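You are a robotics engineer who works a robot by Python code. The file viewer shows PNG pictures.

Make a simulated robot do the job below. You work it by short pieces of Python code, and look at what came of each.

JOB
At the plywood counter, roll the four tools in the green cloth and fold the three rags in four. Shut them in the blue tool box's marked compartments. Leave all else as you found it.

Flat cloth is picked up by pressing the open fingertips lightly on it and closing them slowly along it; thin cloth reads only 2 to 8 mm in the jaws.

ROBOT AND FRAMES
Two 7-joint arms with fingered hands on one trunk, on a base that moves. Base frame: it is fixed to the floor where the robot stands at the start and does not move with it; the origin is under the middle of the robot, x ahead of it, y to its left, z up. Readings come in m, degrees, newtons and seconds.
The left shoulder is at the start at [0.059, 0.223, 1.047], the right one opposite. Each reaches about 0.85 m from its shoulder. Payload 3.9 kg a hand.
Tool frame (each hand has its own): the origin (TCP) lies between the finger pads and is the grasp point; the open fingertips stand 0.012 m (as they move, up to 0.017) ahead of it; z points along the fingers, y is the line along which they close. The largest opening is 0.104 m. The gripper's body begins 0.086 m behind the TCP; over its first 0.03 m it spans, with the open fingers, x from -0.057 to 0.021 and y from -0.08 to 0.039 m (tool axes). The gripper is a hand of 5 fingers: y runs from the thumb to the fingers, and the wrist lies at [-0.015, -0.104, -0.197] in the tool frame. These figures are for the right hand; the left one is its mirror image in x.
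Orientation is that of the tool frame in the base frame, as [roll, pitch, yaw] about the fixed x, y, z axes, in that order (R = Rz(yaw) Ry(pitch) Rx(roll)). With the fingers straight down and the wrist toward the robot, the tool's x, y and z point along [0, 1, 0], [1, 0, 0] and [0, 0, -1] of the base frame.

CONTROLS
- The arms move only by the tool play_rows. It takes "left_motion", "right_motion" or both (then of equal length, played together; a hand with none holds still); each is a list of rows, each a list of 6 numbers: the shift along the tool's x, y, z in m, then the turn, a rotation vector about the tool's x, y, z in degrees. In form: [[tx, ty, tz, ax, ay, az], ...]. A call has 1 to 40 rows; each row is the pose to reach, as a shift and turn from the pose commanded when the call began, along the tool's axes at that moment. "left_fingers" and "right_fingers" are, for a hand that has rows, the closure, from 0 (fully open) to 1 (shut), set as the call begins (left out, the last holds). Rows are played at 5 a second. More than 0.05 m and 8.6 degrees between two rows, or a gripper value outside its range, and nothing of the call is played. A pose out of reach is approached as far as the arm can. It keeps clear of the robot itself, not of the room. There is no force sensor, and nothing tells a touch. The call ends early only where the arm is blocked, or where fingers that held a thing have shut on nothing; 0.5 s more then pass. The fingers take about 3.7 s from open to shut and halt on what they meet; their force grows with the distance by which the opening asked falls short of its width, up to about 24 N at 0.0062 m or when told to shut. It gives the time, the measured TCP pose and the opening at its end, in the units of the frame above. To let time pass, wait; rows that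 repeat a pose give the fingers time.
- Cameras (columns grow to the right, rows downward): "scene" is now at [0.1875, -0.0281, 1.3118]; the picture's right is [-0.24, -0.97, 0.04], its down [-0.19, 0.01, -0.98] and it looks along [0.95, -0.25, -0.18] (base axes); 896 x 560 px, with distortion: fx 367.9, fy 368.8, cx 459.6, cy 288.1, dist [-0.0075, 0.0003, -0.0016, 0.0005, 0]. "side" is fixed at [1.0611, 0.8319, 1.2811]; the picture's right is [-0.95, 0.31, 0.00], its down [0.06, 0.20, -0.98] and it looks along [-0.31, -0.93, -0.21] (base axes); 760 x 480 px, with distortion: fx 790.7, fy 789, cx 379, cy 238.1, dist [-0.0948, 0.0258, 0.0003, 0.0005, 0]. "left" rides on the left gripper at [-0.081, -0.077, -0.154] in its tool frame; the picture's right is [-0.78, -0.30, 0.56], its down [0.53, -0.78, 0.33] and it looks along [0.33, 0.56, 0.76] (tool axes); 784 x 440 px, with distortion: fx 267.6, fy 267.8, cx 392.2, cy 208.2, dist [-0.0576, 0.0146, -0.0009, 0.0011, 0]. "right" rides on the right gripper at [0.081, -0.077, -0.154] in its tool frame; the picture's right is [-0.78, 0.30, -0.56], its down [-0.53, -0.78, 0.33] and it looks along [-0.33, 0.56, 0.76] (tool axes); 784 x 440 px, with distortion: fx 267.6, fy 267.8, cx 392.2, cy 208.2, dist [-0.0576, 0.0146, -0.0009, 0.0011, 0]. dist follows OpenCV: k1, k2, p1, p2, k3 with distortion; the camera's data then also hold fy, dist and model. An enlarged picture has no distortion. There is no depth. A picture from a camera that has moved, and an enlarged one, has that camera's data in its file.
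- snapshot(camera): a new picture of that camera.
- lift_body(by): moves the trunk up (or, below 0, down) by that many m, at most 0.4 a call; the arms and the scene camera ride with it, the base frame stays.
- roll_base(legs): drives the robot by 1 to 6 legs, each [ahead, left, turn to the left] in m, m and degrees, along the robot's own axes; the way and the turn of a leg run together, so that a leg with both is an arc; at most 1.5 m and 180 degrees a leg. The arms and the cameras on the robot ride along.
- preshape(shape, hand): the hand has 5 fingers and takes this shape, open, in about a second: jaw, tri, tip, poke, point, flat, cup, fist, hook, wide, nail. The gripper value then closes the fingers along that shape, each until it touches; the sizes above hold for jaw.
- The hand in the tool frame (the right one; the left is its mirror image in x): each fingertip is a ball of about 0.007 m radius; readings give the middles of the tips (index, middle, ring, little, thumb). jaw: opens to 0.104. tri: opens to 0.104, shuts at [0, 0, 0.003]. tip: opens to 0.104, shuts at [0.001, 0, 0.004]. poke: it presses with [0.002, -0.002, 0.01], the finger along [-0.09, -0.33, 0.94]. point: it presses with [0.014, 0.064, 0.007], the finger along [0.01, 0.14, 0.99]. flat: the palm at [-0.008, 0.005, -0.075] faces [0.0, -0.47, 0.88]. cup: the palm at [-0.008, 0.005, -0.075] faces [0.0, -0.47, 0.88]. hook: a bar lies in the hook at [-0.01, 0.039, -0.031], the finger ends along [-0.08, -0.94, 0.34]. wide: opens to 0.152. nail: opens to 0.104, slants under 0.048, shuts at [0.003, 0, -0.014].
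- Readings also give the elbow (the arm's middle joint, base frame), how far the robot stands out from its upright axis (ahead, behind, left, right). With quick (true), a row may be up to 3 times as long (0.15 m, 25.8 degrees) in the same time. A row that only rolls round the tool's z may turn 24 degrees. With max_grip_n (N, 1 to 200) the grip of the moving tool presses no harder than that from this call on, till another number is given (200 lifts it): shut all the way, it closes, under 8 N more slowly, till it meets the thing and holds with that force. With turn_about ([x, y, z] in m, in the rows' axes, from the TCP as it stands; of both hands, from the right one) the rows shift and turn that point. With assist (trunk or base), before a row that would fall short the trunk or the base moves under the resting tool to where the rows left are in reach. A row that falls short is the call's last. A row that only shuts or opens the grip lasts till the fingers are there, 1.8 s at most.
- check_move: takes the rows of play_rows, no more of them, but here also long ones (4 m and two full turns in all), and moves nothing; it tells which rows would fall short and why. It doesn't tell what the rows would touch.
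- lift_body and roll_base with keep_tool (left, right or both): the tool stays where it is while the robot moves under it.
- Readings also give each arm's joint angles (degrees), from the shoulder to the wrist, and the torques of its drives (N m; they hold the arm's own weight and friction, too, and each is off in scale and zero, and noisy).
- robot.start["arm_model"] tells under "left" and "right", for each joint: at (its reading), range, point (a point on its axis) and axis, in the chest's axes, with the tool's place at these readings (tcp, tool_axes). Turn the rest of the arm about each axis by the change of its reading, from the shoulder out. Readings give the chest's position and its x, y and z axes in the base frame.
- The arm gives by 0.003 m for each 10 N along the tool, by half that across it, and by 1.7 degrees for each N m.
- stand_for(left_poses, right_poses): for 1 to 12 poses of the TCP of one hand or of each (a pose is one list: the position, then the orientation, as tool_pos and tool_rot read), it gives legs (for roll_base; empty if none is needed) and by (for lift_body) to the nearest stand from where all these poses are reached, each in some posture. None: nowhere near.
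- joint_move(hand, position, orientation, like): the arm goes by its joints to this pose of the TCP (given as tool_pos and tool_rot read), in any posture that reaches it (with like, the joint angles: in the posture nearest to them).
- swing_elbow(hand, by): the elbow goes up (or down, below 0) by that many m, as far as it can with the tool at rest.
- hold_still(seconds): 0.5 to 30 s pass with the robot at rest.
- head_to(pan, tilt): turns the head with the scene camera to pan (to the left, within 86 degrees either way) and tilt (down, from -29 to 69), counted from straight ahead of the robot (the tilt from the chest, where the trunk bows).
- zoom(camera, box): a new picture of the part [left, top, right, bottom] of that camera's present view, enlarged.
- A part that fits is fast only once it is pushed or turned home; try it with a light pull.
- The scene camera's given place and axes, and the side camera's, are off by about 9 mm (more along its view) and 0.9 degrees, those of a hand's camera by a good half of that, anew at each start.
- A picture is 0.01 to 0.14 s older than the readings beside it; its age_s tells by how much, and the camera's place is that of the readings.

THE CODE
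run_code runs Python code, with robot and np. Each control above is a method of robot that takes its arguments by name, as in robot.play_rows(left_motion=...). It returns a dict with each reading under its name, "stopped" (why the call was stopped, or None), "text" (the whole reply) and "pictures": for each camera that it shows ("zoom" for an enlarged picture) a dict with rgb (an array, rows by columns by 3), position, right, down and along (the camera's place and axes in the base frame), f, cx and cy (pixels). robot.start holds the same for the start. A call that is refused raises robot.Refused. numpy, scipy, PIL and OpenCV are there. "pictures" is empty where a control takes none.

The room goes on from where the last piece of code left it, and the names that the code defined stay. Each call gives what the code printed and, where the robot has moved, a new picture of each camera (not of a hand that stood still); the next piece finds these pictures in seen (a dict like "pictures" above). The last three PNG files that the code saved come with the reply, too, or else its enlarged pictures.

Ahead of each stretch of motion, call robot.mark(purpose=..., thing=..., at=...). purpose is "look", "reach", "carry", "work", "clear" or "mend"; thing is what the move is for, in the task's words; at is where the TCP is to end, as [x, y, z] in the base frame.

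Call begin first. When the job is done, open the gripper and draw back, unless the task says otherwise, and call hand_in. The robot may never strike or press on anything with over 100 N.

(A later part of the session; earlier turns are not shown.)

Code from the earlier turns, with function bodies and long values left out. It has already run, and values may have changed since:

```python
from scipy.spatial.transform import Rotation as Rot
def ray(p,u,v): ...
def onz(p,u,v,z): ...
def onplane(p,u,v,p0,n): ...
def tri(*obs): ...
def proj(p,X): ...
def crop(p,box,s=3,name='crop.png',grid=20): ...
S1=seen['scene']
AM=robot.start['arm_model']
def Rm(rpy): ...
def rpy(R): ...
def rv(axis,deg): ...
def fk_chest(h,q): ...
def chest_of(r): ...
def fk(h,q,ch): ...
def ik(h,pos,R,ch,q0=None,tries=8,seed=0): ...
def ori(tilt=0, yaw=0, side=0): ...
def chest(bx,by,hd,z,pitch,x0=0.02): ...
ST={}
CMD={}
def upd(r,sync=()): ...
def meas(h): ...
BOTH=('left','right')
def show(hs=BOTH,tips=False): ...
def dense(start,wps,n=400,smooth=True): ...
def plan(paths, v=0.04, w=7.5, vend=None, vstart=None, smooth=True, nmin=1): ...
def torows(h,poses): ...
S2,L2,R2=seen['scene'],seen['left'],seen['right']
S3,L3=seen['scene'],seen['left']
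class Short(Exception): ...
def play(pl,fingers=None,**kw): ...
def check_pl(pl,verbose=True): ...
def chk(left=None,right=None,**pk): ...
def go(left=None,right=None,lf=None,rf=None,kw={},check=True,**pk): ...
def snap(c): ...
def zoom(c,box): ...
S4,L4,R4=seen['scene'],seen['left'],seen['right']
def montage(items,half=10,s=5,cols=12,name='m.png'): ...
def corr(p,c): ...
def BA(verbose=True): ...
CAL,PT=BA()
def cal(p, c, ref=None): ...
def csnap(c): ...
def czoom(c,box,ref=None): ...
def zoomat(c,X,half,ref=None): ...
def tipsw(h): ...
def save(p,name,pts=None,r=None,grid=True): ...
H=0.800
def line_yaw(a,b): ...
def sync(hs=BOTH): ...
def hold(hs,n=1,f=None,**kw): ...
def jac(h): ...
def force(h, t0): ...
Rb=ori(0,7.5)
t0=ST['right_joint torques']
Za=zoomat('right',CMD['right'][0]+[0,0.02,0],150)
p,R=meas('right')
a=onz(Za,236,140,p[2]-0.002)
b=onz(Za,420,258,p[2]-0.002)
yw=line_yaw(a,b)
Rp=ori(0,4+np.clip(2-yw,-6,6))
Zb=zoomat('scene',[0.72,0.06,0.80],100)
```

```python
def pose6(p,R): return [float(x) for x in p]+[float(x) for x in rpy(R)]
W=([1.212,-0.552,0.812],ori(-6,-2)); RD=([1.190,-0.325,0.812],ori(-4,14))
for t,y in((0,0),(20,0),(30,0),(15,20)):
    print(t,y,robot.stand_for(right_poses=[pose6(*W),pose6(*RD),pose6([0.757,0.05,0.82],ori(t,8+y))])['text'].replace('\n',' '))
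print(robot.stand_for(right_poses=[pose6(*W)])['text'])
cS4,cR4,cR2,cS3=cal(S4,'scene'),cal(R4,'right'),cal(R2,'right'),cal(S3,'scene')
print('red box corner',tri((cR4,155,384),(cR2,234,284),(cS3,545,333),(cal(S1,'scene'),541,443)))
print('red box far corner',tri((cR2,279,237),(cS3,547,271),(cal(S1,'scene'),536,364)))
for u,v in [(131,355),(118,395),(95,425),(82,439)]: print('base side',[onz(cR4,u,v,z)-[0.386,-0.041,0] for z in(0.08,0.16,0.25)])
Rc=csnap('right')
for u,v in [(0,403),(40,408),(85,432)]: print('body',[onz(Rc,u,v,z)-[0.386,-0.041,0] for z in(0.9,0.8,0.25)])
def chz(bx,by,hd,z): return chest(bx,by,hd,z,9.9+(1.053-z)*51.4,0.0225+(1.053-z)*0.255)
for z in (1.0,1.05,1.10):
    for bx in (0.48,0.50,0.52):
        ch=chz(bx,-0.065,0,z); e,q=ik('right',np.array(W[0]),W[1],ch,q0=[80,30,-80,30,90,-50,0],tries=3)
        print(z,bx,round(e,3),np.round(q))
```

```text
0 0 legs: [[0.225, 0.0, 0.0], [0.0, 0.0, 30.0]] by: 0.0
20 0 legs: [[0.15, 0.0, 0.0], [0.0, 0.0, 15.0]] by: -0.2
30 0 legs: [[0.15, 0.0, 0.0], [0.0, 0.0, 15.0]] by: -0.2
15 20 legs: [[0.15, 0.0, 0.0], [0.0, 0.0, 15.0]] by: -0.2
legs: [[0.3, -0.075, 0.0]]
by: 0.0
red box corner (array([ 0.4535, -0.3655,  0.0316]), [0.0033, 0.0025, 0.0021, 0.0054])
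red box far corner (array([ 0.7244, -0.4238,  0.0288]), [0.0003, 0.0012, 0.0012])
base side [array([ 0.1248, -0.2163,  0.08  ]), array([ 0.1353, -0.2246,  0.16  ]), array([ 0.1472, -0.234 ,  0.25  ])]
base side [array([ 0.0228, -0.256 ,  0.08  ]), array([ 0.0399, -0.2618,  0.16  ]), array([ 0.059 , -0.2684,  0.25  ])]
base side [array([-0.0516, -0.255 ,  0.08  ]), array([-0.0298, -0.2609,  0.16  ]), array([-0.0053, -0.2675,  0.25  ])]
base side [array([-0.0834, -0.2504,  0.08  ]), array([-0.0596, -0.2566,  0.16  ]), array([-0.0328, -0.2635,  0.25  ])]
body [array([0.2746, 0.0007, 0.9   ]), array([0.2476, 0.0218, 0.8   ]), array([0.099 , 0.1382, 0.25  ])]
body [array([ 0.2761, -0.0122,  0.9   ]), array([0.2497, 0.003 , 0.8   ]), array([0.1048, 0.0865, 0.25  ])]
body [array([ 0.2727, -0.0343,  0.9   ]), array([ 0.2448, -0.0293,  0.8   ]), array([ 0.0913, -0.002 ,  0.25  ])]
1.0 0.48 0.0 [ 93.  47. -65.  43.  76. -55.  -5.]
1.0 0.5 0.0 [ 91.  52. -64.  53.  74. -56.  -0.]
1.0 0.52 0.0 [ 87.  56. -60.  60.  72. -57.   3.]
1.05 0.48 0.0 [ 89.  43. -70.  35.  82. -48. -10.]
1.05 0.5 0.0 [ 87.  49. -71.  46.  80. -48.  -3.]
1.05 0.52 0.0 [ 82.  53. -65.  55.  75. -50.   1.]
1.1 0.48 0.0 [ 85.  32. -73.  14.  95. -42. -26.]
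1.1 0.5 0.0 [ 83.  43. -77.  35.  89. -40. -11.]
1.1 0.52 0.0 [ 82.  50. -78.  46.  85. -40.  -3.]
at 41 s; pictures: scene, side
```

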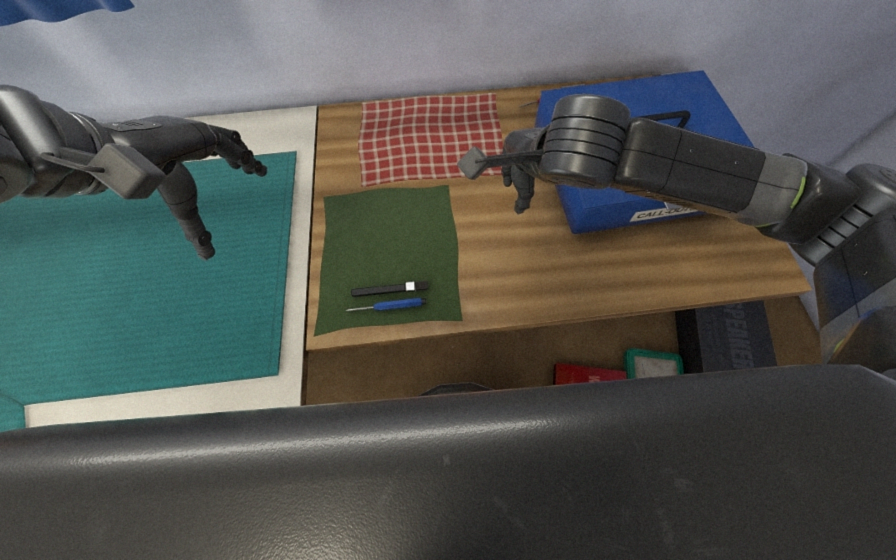

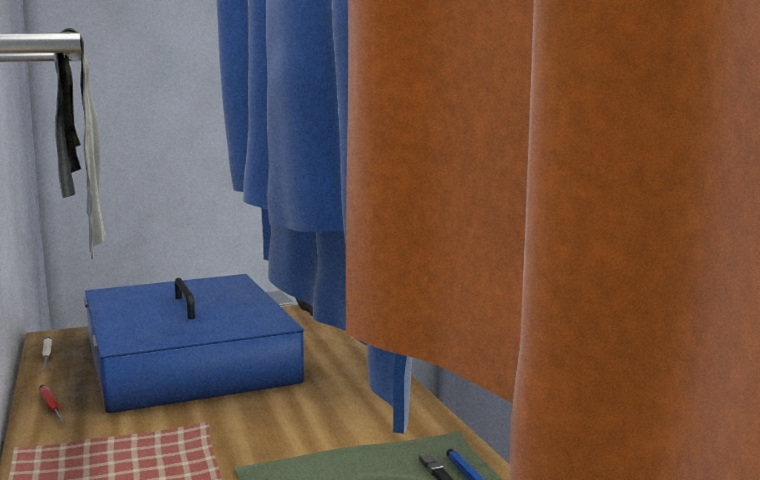

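```python
def extra(r): 
    e=[l for l in r['text'].split('\n') if l.strip() and l.split(':')[0] not in r and 'joints allow' not in l]
    if e or r['stopped']: print('NOTE',e,r['stopped'])
sync()
robot.mark(purpose='clear',thing='left hand, out of the way of the tools',at=[0.75,0.37,1.12])
go(left=[([0.75,0.37,1.12],ori(0,-15))])
robot.mark(purpose='reach',thing='red screwdriver',at=[0.80,-0.16,0.96])
r=upd(robot.lift_body(by=-0.18,keep_tool='right'),BOTH); extra(r); show(); print(ST['chest axes'],ST['stands out'])
```

```text
t=46.7 stopped=None base=[0.3858, -0.0411, 0.1] chest=[0.409, -0.039, 1.0539]
 left pos=[0.7497, 0.3685, 0.941] rot=[-180.0, 0.1, 75.0] gap=0.1036 err=[0. 0. 0.] 0.0deg q=[87.2, 107.4, -60.7, 126.8, -80.9, 64.7, -172.7] elbow=[0.371, 0.501, 1.075]
 right pos=[0.8014, -0.1591, 0.9613] rot=[179.7, 0.2, 94.7] gap=0.0366 err=[0. 0. 0.] 0.0deg q=[88.3, 36.1, -50.9, 133.9, 64.5, -115.6, 74.0] elbow=[0.719, -0.444, 1.005]
[[0.9853, -0.0003, -0.171], [0.0, 1.0, -0.0012], [0.171, 0.0012, 0.9853]] [0.48, 0.42, 0.61, 0.48]
at 47 s; pictures: scene, left, side
```

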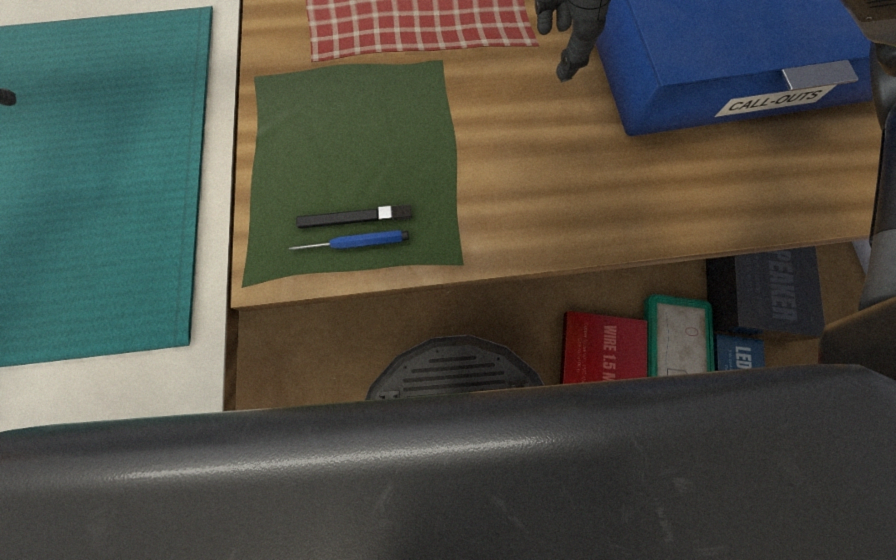

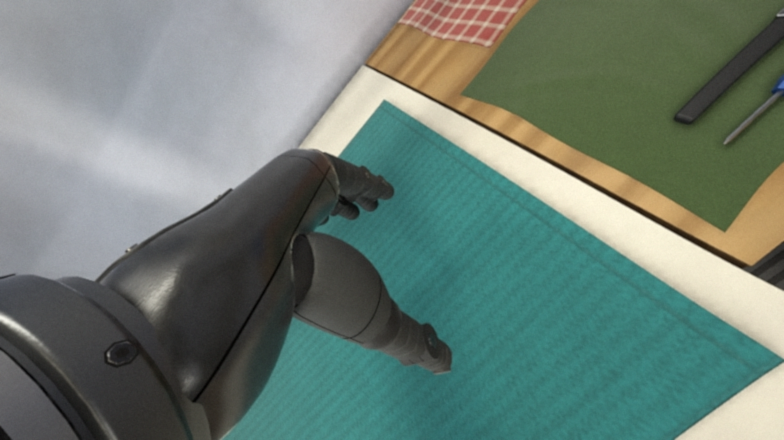

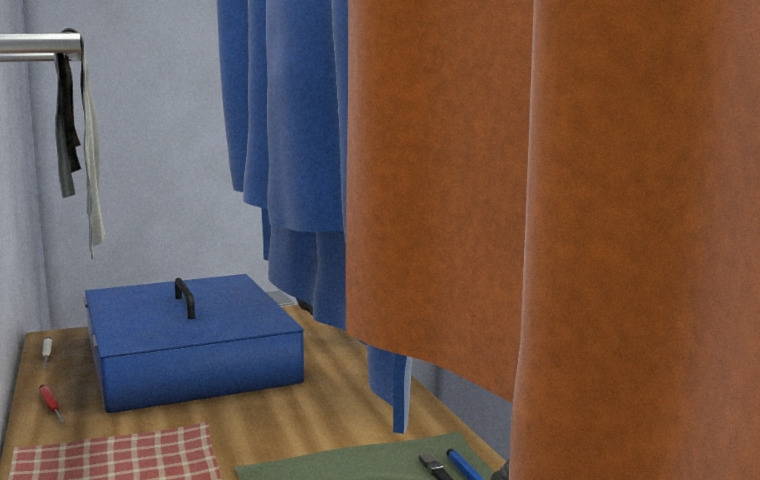

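```python
robot.mark(purpose='reach',thing='red screwdriver',at=[0.92,-0.12,0.96])
r=upd(robot.roll_base(legs=[[0.103,-0.026,8]]),BOTH); extra(r)
r=upd(robot.head_to(pan=-18,tilt=42),BOTH); extra(r); show()
```

```text
t=49.6 stopped=None base=[0.4939, -0.0583, 7.7] chest=[0.5119, -0.0552, 1.0538]
 left pos=[0.7944, 0.3948, 0.9402] rot=[-179.9, 0.1, 82.7] gap=0.1036 err=[0. 0. 0.] 0.0deg q=[87.1, 107.4, -60.7, 126.8, -80.9, 64.6, -172.7] elbow=[0.401, 0.474, 1.075]
 right pos=[0.9171, -0.121, 0.9605] rot=[179.8, 0.3, 102.5] gap=0.0366 err=[0. 0. 0.] 0.0deg q=[88.2, 36.1, -51.0, 133.9, 64.5, -115.6, 74.0] elbow=[0.874, -0.414, 1.0051]
at 50 s; pictures: scene, right, left, side
```

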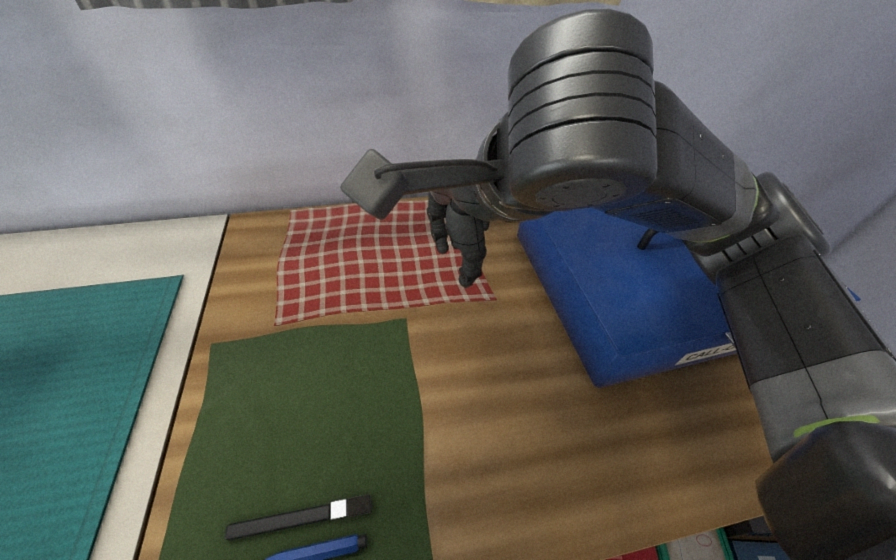

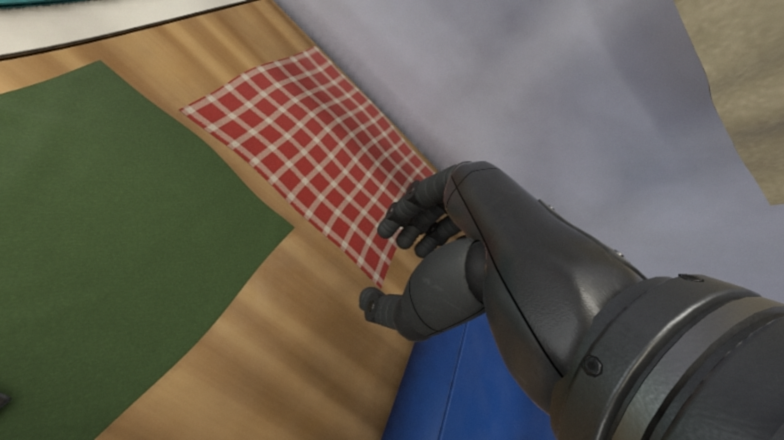

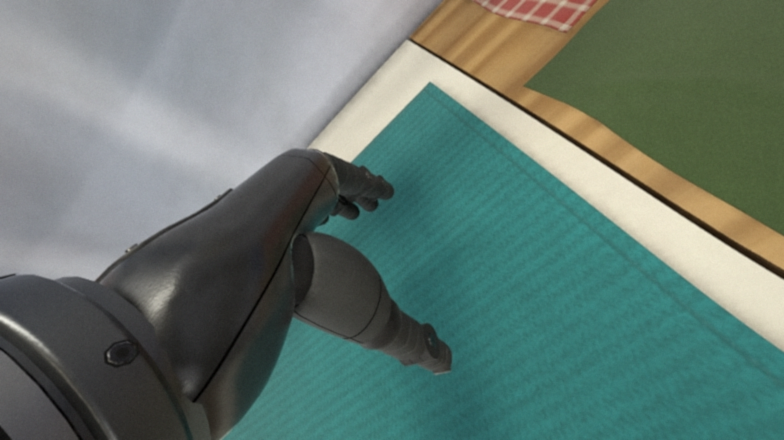

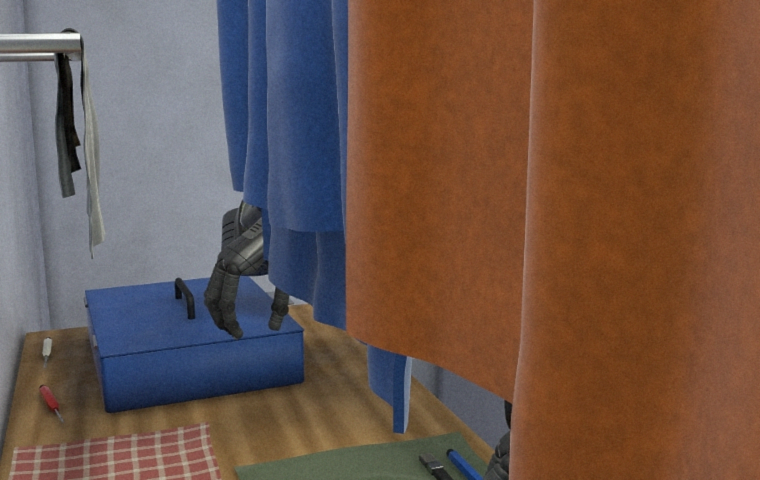

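```python
def jac6(h,q,ch):
    m=AM[h]; R=np.eye(3); t=np.zeros(3); ax=[];pt=[]
    for i in range(7):
        p=np.array(m['point'][i]); pt.append(R@p+t); ax.append(R@np.array(m['axis'][i]))
        Ri=rv(m['axis'][i],q[i]-m['at'][i]); t=t+R@(p-Ri@p); R=R@Ri
    tcp=R@np.array(m['tcp'])+t
    return np.array([np.r_[ch[1]@np.cross(a,tcp-p),ch[1]@a] for a,p in zip(ax,pt)]).T
def predict(h,poses,q=None,ch=None):
    ch=ch or chest_of(ST); q=np.array(ST[h+'_joint angles'] if q is None else q,float); lo,hi=np.array(AM[h]['range']).T; out=[]
    for p,R in poses:
        for it in range(8):
            pq,Rq,pts=fk(h,q,ch); e=np.r_[p-pq,Rot.from_matrix(R@Rq.T).as_rotvec()]; J=jac6(h,q,ch); w=np.ones(7)
            for k in range(3):
                Jw=J*w; dq=w*(Jw.T@np.linalg.solve(Jw@Jw.T+1e-5*np.eye(6),e*0.6))
                bad=((q>=hi-.01)&(dq>0))|((q<=lo+.01)&(dq<0))
                if not bad.any(): break
                w[bad]=0
            q=np.clip(q+np.degrees(dq),lo,hi)
        pq,Rq,pts=fk(h,q,ch); out.append((q.copy(),pts[3],pts[5],np.linalg.norm(pq-p)))
    return out
def dpath(start,wps,n=25):
    P,R=dense(start,wps,n); return list(zip(P,R.as_matrix()))
ch=chest(0.386,-0.041,0,1.2384,0.35,-0.026)
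o=predict('right',dpath((np.array([0.7205,-0.525,0.812]),ori(0,-1.5)),[([0.7205,-0.52,0.85],ori(0,-1.5)),([0.72,-0.40,0.885],ori(0,-1.5)),([0.70,-0.05,0.88],ori(0,2)),([0.697,0.055,0.845],ori(0,2))]),[38.9,90.9,-85.4,105.0,21.1,-16.0,70.9],ch)
print(o[-1],'true [45.0, 3.3, -90.4, 107.0, 7.4, -102.7, 90.6]')
o=predict('right',dpath(CMD['right'],[([1.05,-0.17,0.89],ori(-4,10)),([1.17,-0.22,0.86],ori(-4,14)),RD]))
for x in o[::4]: print(np.round(x[0]),x[1],x[2],round(x[3],4))
Sc=csnap('scene'); Rc=csnap('right')
print(onz(Sc,210,344,.801),PT['gFL'],onz(Sc,406,318,.801),PT['gFR'],onz(Rc,294,228,.801),onz(Rc,99,61,.801))
Zs=czoom('side',[170,190,330,350]); 
p,R=meas('right')
g=[p+R@np.array([0,y,z]) for y in np.arange(-0.08,0.061,0.02) for z in np.arange(-0.12,0.011,0.02)]
save(Zs,'a.png',g)
```

```text
(array([  43.8556,    3.4291,  -89.0169,  107.1617,    6.7909, -102.4428,   89.0948]), array([ 0.6255, -0.2623,  1.0014]), array([0.5931, 0.0364, 1.0422]), np.float64(1.7817420502190918e-05)) true [45.0, 3.3, -90.4, 107.0, 7.4, -102.7, 90.6]
[  88.   37.  -51.  134.   64. -115.   74.] [ 0.8714 -0.4143  1.0059] [ 0.8175 -0.1574  1.1575] 0.0
[  82.   43.  -54.  129.   55. -104.   64.] [ 0.848  -0.4469  0.9825] [ 0.8674 -0.1768  1.1188] 0.0
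[ 78.  47. -55. 120.  49. -93.  57.] [ 0.8326 -0.4636  0.9698] [ 0.9193 -0.1981  1.0876] 0.0
[ 77.  47. -55. 107.  49. -83.  46.] [ 0.8314 -0.4634  0.9656] [ 0.9847 -0.223   1.0684] 0.0
[ 77.  44. -55.  91.  51. -74.  33.] [ 0.8398 -0.452   0.9658] [ 1.0502 -0.2525  1.0546] 0.0
[ 75.  47. -55.  85.  55. -67.  25.] [ 0.8286 -0.4652  0.9618] [ 1.0715 -0.2981  1.0324] 0.0
[ 71.  52. -53.  79.  60. -60.  16.] [ 0.8052 -0.4901  0.9576] [ 1.0792 -0.3681  1.0015] 0.0
[0.9492 0.1999 0.801 ] [0.9486 0.1978 0.8008] [ 0.9576 -0.0613  0.801 ] [ 0.9554 -0.0611  0.8005] [ 0.9561 -0.0615  0.801 ] [0.9476 0.1979 0.801 ]
at 50 s; pictures: a.png
```

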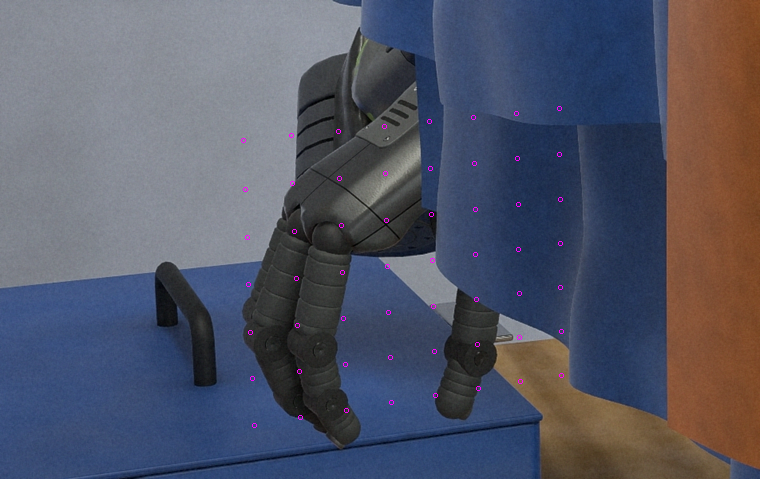

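```python
robot.mark(purpose='reach',thing='red screwdriver',at=[1.1885,-0.318,0.812])
r=upd(robot.swing_elbow(hand='right',by=0.10),BOTH); extra(r); show(('right',))
Rr_=ori(-1,8)
wp=[([1.02,-0.15,0.90],ori(-2,10)),([1.13,-0.18,0.858],Rr_),([1.178,-0.23,0.848],Rr_),([1.187,-0.315,0.845],Rr_)]
o=predict('right',dpath(CMD['right'],wp+[([1.1885,-0.318,0.812],Rr_)]))
for x in o[::4]: print(np.round(x[0]),x[1],x[2],round(x[3],4))
assert min(x[1][2] for x in o)>0.99
go(right=wp,rf=0.68,v=0.03)
show(('right',),True)
Za=zoomat('right',[1.19,-0.35,0.81],150); save(Za,'a.png',[[1.1662,-0.2395,.807],[1.1798,-0.2875,.807],[1.2139,-0.5986,.808],[1.2095,-0.5058,.808],[1.2077,-0.4572,.808]])
Zs=czoom('side',[0,270,200,440]); save(Zs,'b.png')
```

```text
t=51.0 stopped=None base=[0.4939, -0.0583, 7.7] chest=[0.5117, -0.0553, 1.0539]
 right pos=[0.9168, -0.1211, 0.9604] rot=[179.8, 0.3, 102.5] gap=0.0366 err=[0. 0. 0.] 0.0deg q=[113.5, 45.2, -79.0, 133.9, 74.2, -94.3, 82.3] elbow=[0.845, -0.457, 1.109]
[113.  46. -79. 134.  74. -94.  82.] [ 0.843  -0.4557  1.1094] [ 0.8172 -0.1575  1.1574] 0.0
[107.  49. -84. 127.  64. -86.  75.] [ 0.8362 -0.4716  1.0803] [ 0.8724 -0.173   1.1175] 0.0
[103.  50. -86. 117.  59. -78.  68.] [ 0.8357 -0.4743  1.0616] [ 0.9327 -0.1881  1.0851] 0.0
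[100.  47. -88. 102.  58. -71.  60.] [ 0.8458 -0.4615  1.0494] [ 1.0015 -0.2017  1.0598] 0.0
[ 98.  46. -88.  88.  62. -63.  48.] [ 0.8499 -0.4556  1.0425] [ 1.0613 -0.2384  1.0459] 0.0
[ 97.  52. -87.  82.  67. -58.  36.] [ 0.8282 -0.4837  1.04  ] [ 1.0795 -0.3142  1.0421] 0.0
[ 93.  54. -88.  79.  68. -53.  31.] [ 0.8186 -0.4934  1.0271] [ 1.0838 -0.3479  1.0074] 0.0
t=54.9 stopped=None base=[0.4939, -0.0583, 7.7] chest=[0.5129, -0.056, 1.0527]
 right pos=[1.1866, -0.3154, 0.844] rot=[179.0, -0.1, 98.0] gap=0.034 err=[-0.4 -0.4 -1. ] 0.1deg q=[96.9, 54.8, -86.5, 81.1, 69.4, -57.0, 31.4] elbow=[0.819, -0.498, 1.037]
   tips=[[1.2097, -0.3064, 0.841], [1.2118, -0.3229, 0.8401], [1.2139, -0.3403, 0.8446], [1.2177, -0.3537, 0.8567], [1.162, -0.3194, 0.8402]] tq=[21.23, 1.29, 5.73, -0.52, -0.42, 0.6, 0.11]
at 55 s; pictures: scene, right, side, a.png, b.png
```

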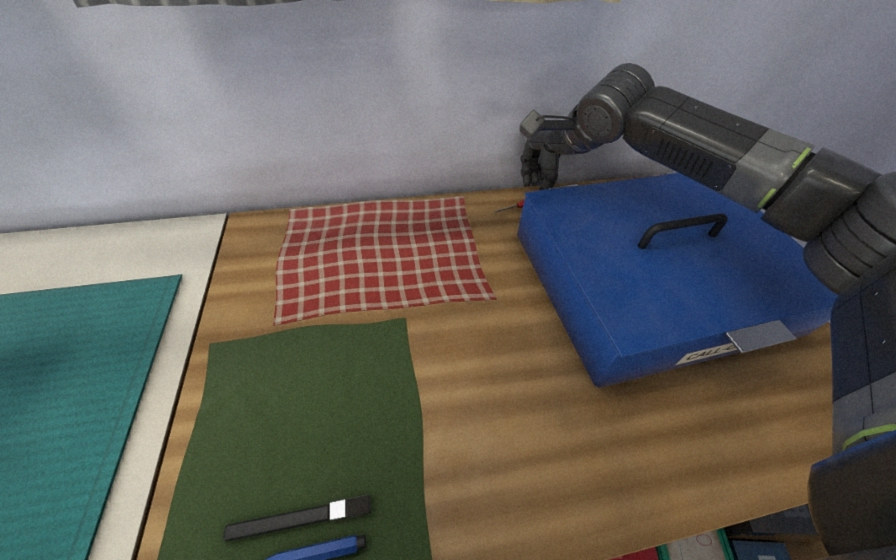

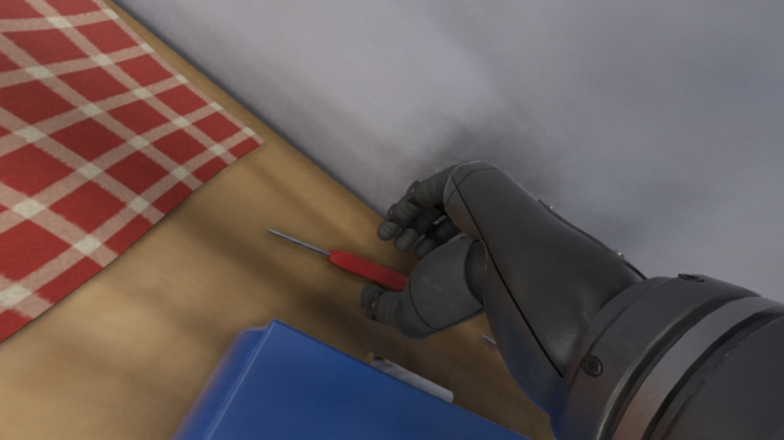

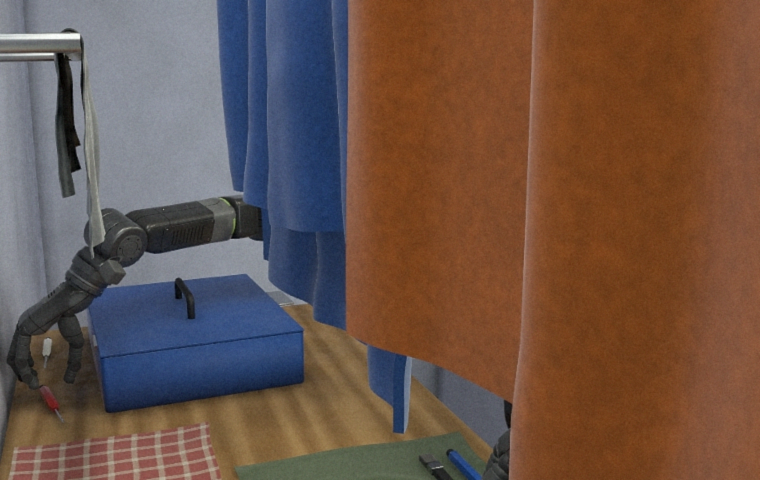

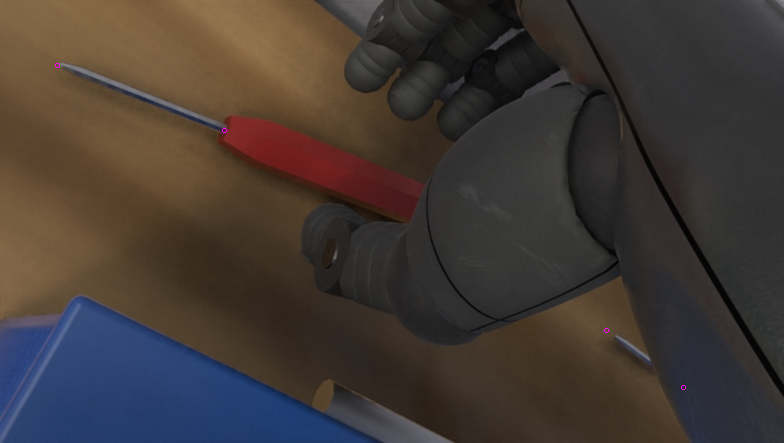

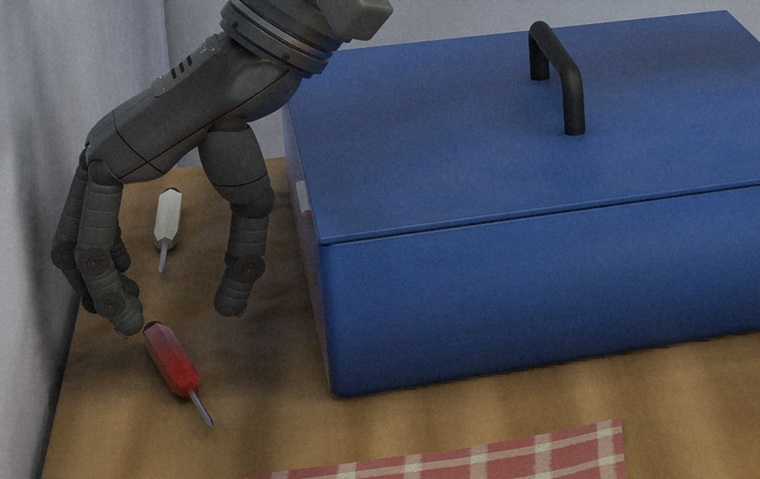

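```python
p,R=meas('right')
for n,u,v,x0 in [('thumb ip',264,268,0),('thumb mid',274,200,0),('thumb base',250,125,0),('heel',290,105,0),('ring',330,60,0),('pip index',77,262,.006),('pip ring',52,255,-.028),('knuckle',88,135,-.02),('back',215,30,0)]:
    X=onplane(Zs,u,v,p+R[:,0]*x0,R[:,0]); print(n,R.T@(X-p),X)
print('white tip',tri((Za,613,336),(Zs,162,272)))
go(right=[([1.1875,-0.318,0.812],Rr_)],v=0.01,vend=0.004)
show(('right',),True)
hold('right',1,1.0,max_grip_n=10); show(('right',),True)
assert ST['right_finger_gap']>0.003
robot.mark(purpose='carry',thing='red screwdriver',at=[0.757,0.052,0.817])
Rp=ori(18,10)
wp=[([1.187,-0.312,0.835],Rr_),([1.175,-0.225,0.85],Rr_),([1.12,-0.16,0.858],Rr_),([0.90,0.0,0.875],ori(8,10)),([0.762,0.05,0.852],Rp)]
o=predict('right',dpath(CMD['right'],wp+[([0.757,0.052,0.817],Rp)]))
for x in o[::4]: print(np.round(x[0]),x[1],x[2],round(x[3],4))
chk(right=wp+[([0.757,0.052,0.817],Rp)])
```

```text
thumb ip [ 0.     -0.0446 -0.0108] [ 1.1423 -0.3216  0.854 ]
thumb mid [ 0.     -0.0515 -0.0475] [ 1.1348 -0.3228  0.8906]
thumb base [ 0.     -0.042  -0.0897] [ 1.1435 -0.3216  0.933 ]
heel [-0.     -0.062  -0.0982] [ 1.1235 -0.3244  0.9411]
ring [ 0.     -0.083  -0.1204] [ 1.1024 -0.3274  0.963 ]
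pip index [ 0.006   0.0438 -0.0294] [ 1.2287 -0.3035  0.8741]
pip ring [-0.028   0.0552 -0.023 ] [ 1.2448 -0.3355  0.8679]
knuckle [-0.02    0.0342 -0.0876] [ 1.2217 -0.3308  0.9321]
back [ 0.    -0.028 -0.142] [ 1.1564 -0.3199  0.9855]
white tip (array([ 1.2081, -0.4623,  0.8066]), [0.0004, 0.0004])
t=56.3 stopped=None base=[0.4939, -0.0583, 7.7] chest=[0.5126, -0.0558, 1.0527]
 right pos=[1.1871, -0.318, 0.8121] rot=[179.0, -0.1, 98.0] gap=0.034 err=[-0.4  0.   0.1] 0.1deg q=[93.4, 54.7, -86.8, 80.2, 67.6, -53.4, 32.1] elbow=[0.818, -0.498, 1.024]
   tips=[[1.2102, -0.309, 0.8091], [1.2123, -0.3255, 0.8082], [1.2144, -0.3429, 0.8127], [1.2182, -0.3563, 0.8248], [1.1625, -0.322, 0.8083]] tq=[20.67, 1.31, 5.25, -1.01, -0.33, 0.44, 0.02]
t=58.2 stopped=None base=[0.4939, -0.0583, 7.7] chest=[0.5126, -0.0559, 1.0527]
 right pos=[1.1869, -0.3184, 0.8122] rot=[179.0, 0.0, 98.0] gap=0.0096 err=[-0.6 -0.4  0.2] 0.0deg q=[93.4, 54.7, -86.9, 80.3, 67.6, -53.5, 32.0] elbow=[0.818, -0.498, 1.024]
   tips=[[1.1964, -0.311, 0.8083], [1.2005, -0.3273, 0.8099], [1.2006, -0.3435, 0.8116], [1.2006, -0.3601, 0.8242], [1.1731, -0.3189, 0.8092]] tq=[20.18, 1.68, 5.19, -0.79, -0.22, 0.58, 0.07]
[ 93.  55. -87.  80.  68. -53.  32.] [ 0.8184 -0.4951  1.0247] [ 1.0828 -0.3479  1.0074] 0.0
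[ 98.  47. -87.  85.  63. -62.  44.] [ 0.8468 -0.4619  1.0391] [ 1.0711 -0.2582  1.045 ] 0.0
[ 99.  43. -87. 101.  58. -73.  62.] [ 0.8596 -0.443   1.0456] [ 1.0034 -0.1763  1.0562] 0.0
[101.  35. -87. 111.  60. -84.  76.] [ 0.8807 -0.403   1.0549] [ 0.932  -0.1047  1.0715] 0.0
[103.  24. -86. 119.  65. -94.  91.] [ 0.9005 -0.3424  1.0631] [ 0.8533 -0.0436  1.0829] 0.0
[ 102.    9.  -84.  124.   73. -103.  109.] [ 0.9086 -0.2589  1.061 ] [0.7644 0.0067 1.085 ] 0.0
[  96.    1.  -90.  124.   70. -102.  119.] [ 0.9033 -0.212   1.0261] [0.7218 0.0306 1.0369] 0.0
check 19 rows: every row is in reach
at 58 s; pictures: scene, right, side
```

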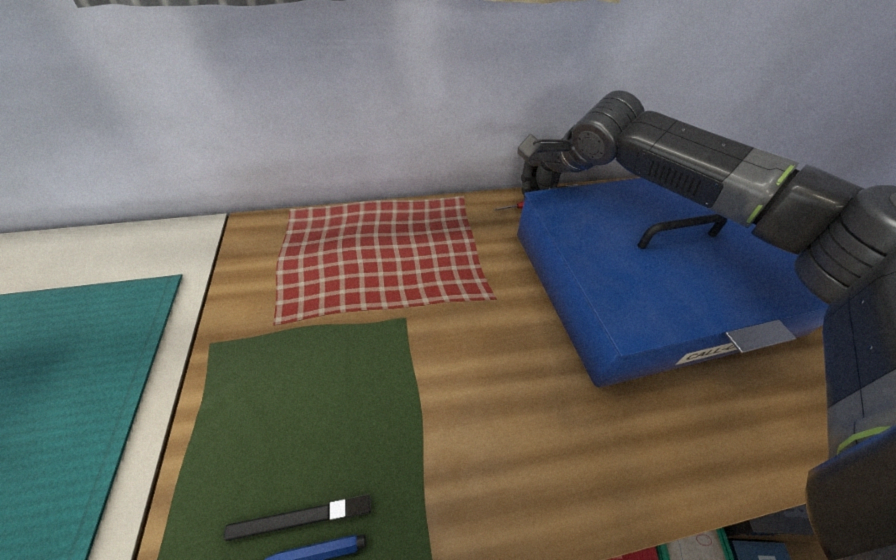

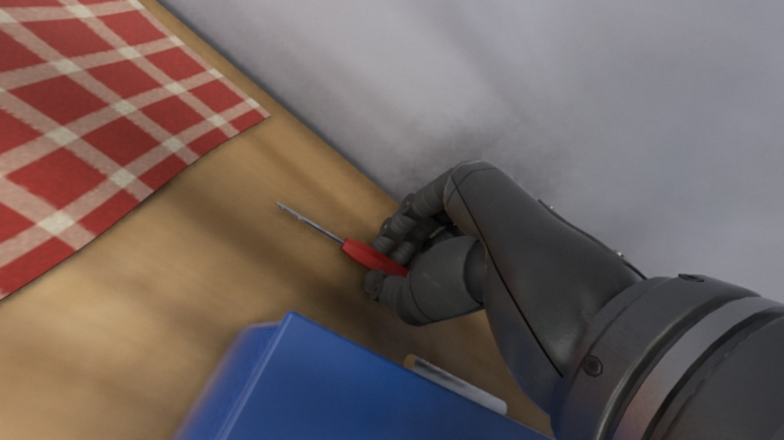

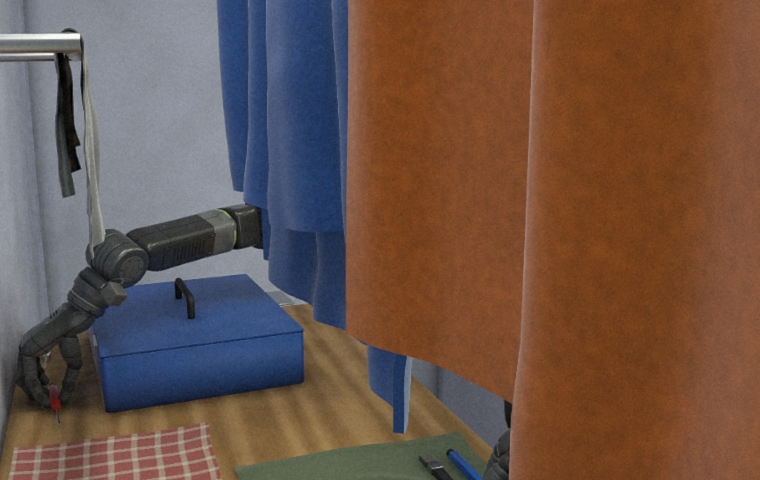

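```python
Rc=csnap('right'); a=onz(Rc,277,203,.808); b=onz(Rc,343,243,.808); yw=line_yaw(a,b)-8; print(a,b,yw)
Rp=ori(18,float(np.clip(2-yw,-5,12)))
wp[-1]=([0.758,0.05,0.845],Rp)
go(right=wp,v=0.04,vstart=0.008)
show(('right',),True)
Za=zoomat('right',CMD['right'][0]+[0,0.02,0],150); save(Za,'a.png')
```

```text
[ 1.1722 -0.2385  0.808 ] [ 1.1786 -0.2865  0.808 ] -0.39998427665919767
t=63.1 stopped=None base=[0.4939, -0.0583, 7.7] chest=[0.5118, -0.054, 1.0538]
 right pos=[0.7579, 0.0501, 0.8453] rot=[-161.7, -0.1, 92.6] gap=0.0081 err=[-0.1  0.1  0.3] 0.4deg q=[105.3, 0.7, -89.8, 123.5, 79.8, -98.5, 127.1] elbow=[0.902, -0.212, 1.079]
   tips=[[0.7661, 0.056, 0.8378], [0.7676, 0.0393, 0.8387], [0.7684, 0.0238, 0.8413], [0.7712, 0.0074, 0.854], [0.7437, 0.05, 0.847]] tq=[17.12, 1.45, 4.85, -1.72, -0.45, 0.0, 0.03]
at 63 s; pictures: scene, right, side, a.png
```

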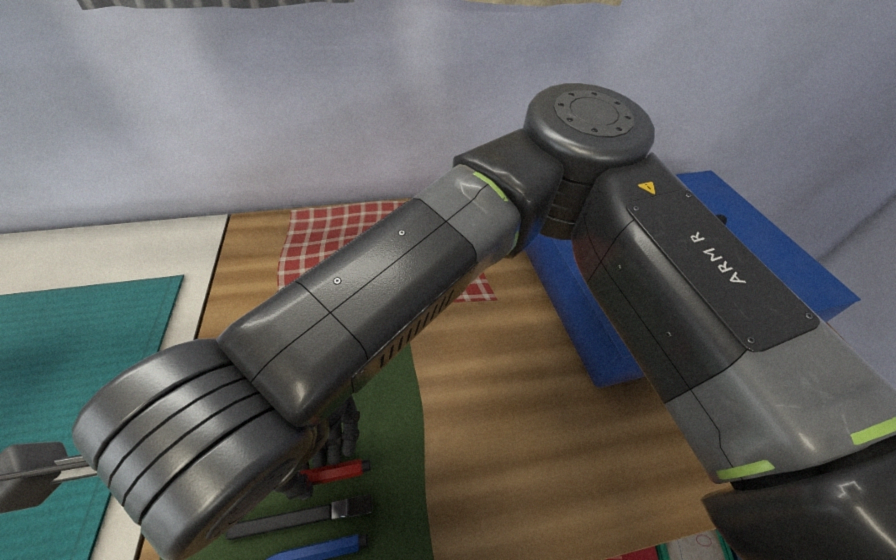

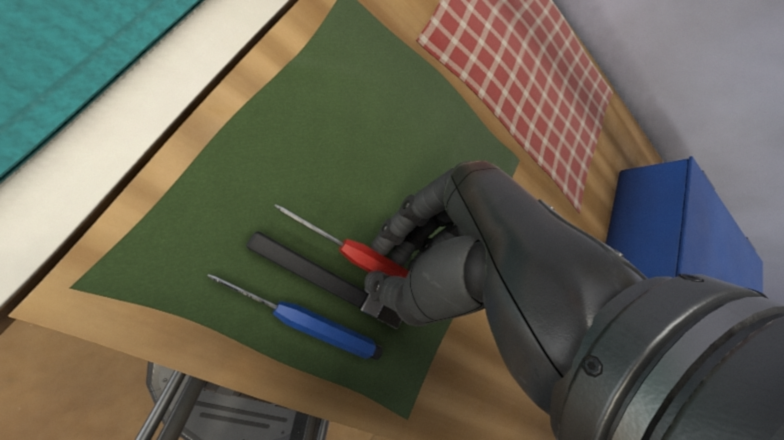

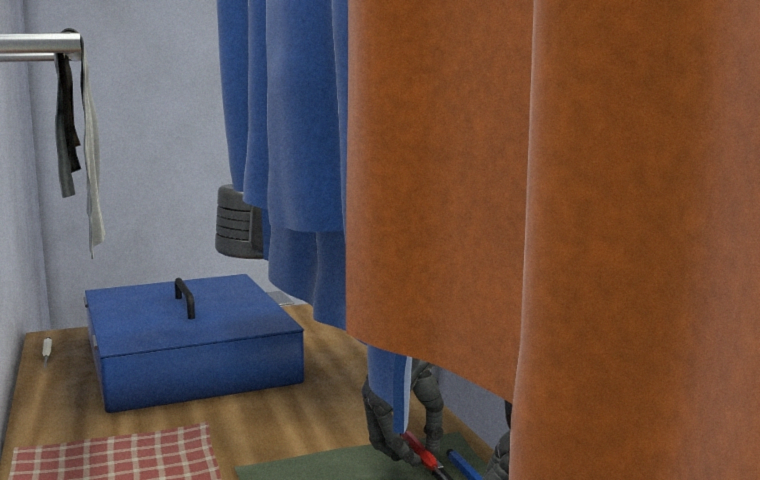

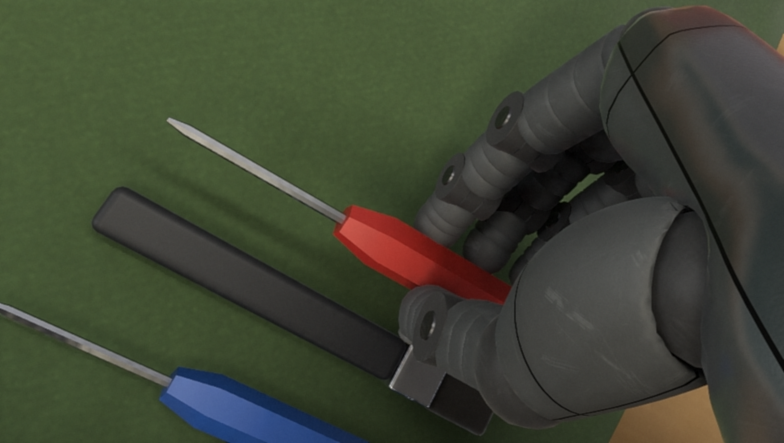

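```python
go(right=[([0.750,0.053,0.828],Rp),([0.749,0.053,0.8185],Rp)],v=0.012,vend=0.005)
robot.mark(purpose='clear',thing='red screwdriver',at=[0.76,0.05,0.86])
hold('right',1,0.74); show(('right',),True)
robot.mark(purpose='reach',thing='white screwdriver',at=[1.2065,-0.54,0.8125])
Rw=ori(-7,-2)
wp=[([0.756,0.05,0.85],Rp),([0.83,-0.15,0.95],ori(8,2)),([0.98,-0.48,0.975],ori(-7,-2)),([1.12,-0.54,0.955],Rw),([1.195,-0.54,0.905],Rw),([1.203,-0.54,0.85],Rw)]
o=predict('right',dpath(CMD['right'],wp+[([1.2065,-0.54,0.8125],Rw)]))
for x in o[::3]: print(np.round(x[0]),x[1],x[2],round(x[3],4))
assert min(x[1][2] for x in o)>0.99
go(right=wp,rf=0.71,vstart=0.01)
show(('right',),True)
Za=zoomat('right',[1.21,-0.53,0.81],150); save(Za,'a.png',[[1.2139,-0.604,.808],[1.2098,-0.511,.808],[1.2081,-0.4623,.808]])
Zs=czoom('side',[0,250,160,400]); save(Zs,'b.png')
```

```text
t=65.5 stopped=None base=[0.4939, -0.0583, 7.7] chest=[0.5117, -0.054, 1.0538]
 right pos=[0.7487, 0.0529, 0.8192] rot=[-161.7, -0.1, 92.6] gap=0.027 err=[-0.3 -0.1  0.7] 0.4deg q=[102.9, -1.0, -93.4, 123.9, 76.1, -97.3, 129.7] elbow=[0.901, -0.202, 1.064]
   tips=[[0.7664, 0.0595, 0.8094], [0.7667, 0.0422, 0.8088], [0.7709, 0.0265, 0.8132], [0.7757, 0.0107, 0.8236], [0.7268, 0.0524, 0.8225]] tq=[17.09, 0.61, 4.84, -1.11, -0.41, -0.07, 0.06]
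[103.  -1. -94. 124.  76. -97. 130.] [ 0.9005 -0.1989  1.0646] [0.7112 0.0364 1.0383] 0.0
[ 111.   11.  -83.  131.   86. -103.  124.] [ 0.9012 -0.2663  1.1157] [ 0.7285 -0.0172  1.1187] 0.0
[ 114.   39.  -74.  143.   90. -105.  108.] [ 0.8597 -0.4233  1.1213] [ 0.7495 -0.1432  1.157 ] 0.0
[122.  70. -80. 144.  87. -96.  79.] [ 0.7381 -0.5503  1.1023] [ 0.7801 -0.2577  1.1692] 0.008
[121.  94. -81. 136.  81. -87.  49.] [ 0.6188 -0.5937  1.0511] [ 0.7998 -0.3794  1.166 ] 0.0
[119. 100. -84. 120.  79. -75.  30.] [ 0.5891 -0.5957  1.0399] [ 0.8403 -0.4762  1.1603] 0.0
[116.  89. -89.  94.  80. -65.  17.] [ 0.6504 -0.5882  1.0582] [ 0.935  -0.5382  1.1496] 0.0
[109.  70. -92.  65.  86. -53.   6.] [ 0.7512 -0.547   1.0698] [ 1.0519 -0.5506  1.1077] 0.0
[ 95.  64. -94.  56.  91. -38.   3.] [ 0.7787 -0.5287  1.0353] [ 1.0784 -0.5506  0.9956] 0.0
check 26 rows: right hand would fall short: row 8, 9, 10, 11, 12 (row 8: joint 4 at its end (1 is at the shoulder); short by 0.01 m and 1.0 degrees; another posture of the arm reaches the last pose; with assist the robot looks for a place from which the rows are in reach)
Traceback (most recent call last):
  File "code33", line 11, in <module>
    go(right=wp,rf=0.71,vstart=0.01)
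    ~~^^^^^^^^^^^^^^^^^^^^^^^^^^^^^^
  File "code13", line 32, in go
    if check and not check_pl(pl,False): raise Short('not played')
                                         ^^^^^^^^^^^^^^^^^^^^^^^^^
Short: not played
at 66 s; pictures: scene, right, side
```

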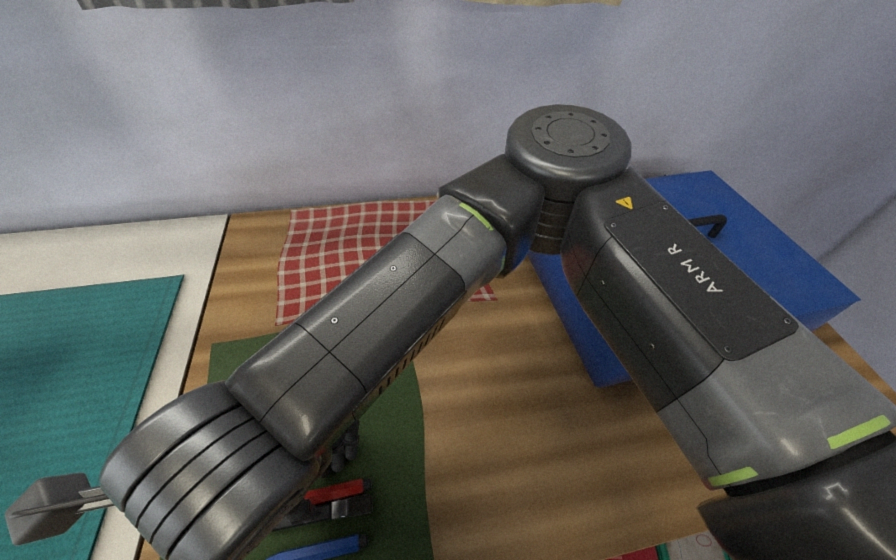

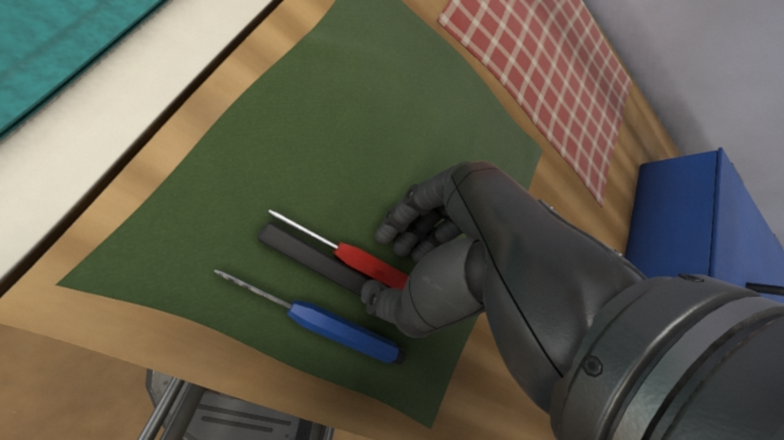

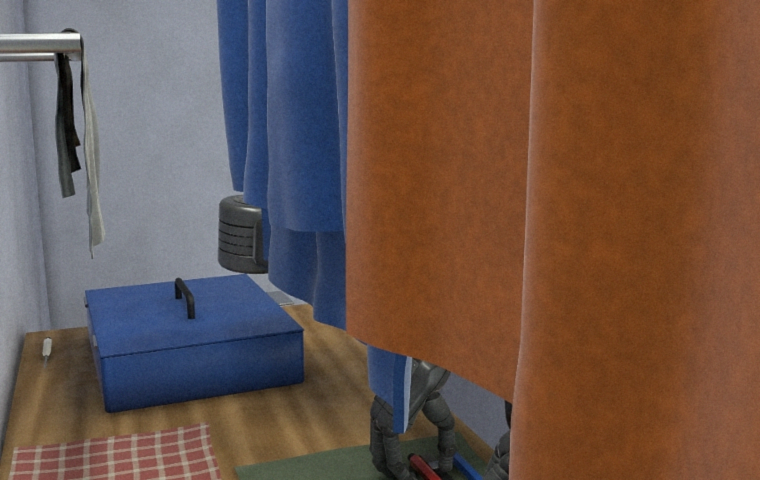

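```python
wp=[([0.756,0.05,0.85],Rp),([0.92,-0.14,0.93],ori(8,2)),([1.03,-0.40,0.965],ori(-5,-2)),([1.13,-0.535,0.95],Rw),([1.195,-0.54,0.905],Rw),([1.203,-0.54,0.85],Rw)]
o=predict('right',dpath(CMD['right'],wp+[([1.2065,-0.54,0.8125],Rw)]))
assert min(x[1][2] for x in o)>0.99
go(right=wp,rf=0.71,vstart=0.01)
show(('right',),True)
Za=zoomat('right',[1.21,-0.53,0.81],150); save(Za,'a.png',[[1.2139,-0.604,.808],[1.2098,-0.511,.808],[1.2081,-0.4623,.808]])
Zs=czoom('side',[0,250,160,400]); save(Zs,'b.png')
```

```text
t=71.7 stopped=None base=[0.4939, -0.0583, 7.7] chest=[0.5124, -0.0567, 1.0536]
 right pos=[1.2031, -0.5403, 0.8493] rot=[173.3, -0.3, 88.1] gap=0.0303 err=[ 0.1 -0.3 -0.7] 0.4deg q=[96.2, 65.5, -86.7, 59.0, 86.0, -45.5, 4.3] elbow=[0.772, -0.539, 1.039]
   tips=[[1.2256, -0.535, 0.8479], [1.2256, -0.5526, 0.8476], [1.2252, -0.5681, 0.8516], [1.224, -0.5841, 0.8641], [1.1819, -0.5391, 0.8431]] tq=[18.28, 1.74, 5.02, -0.95, -0.15, 0.82, 0.11]
at 72 s; pictures: scene, right, side, a.png, b.png
```

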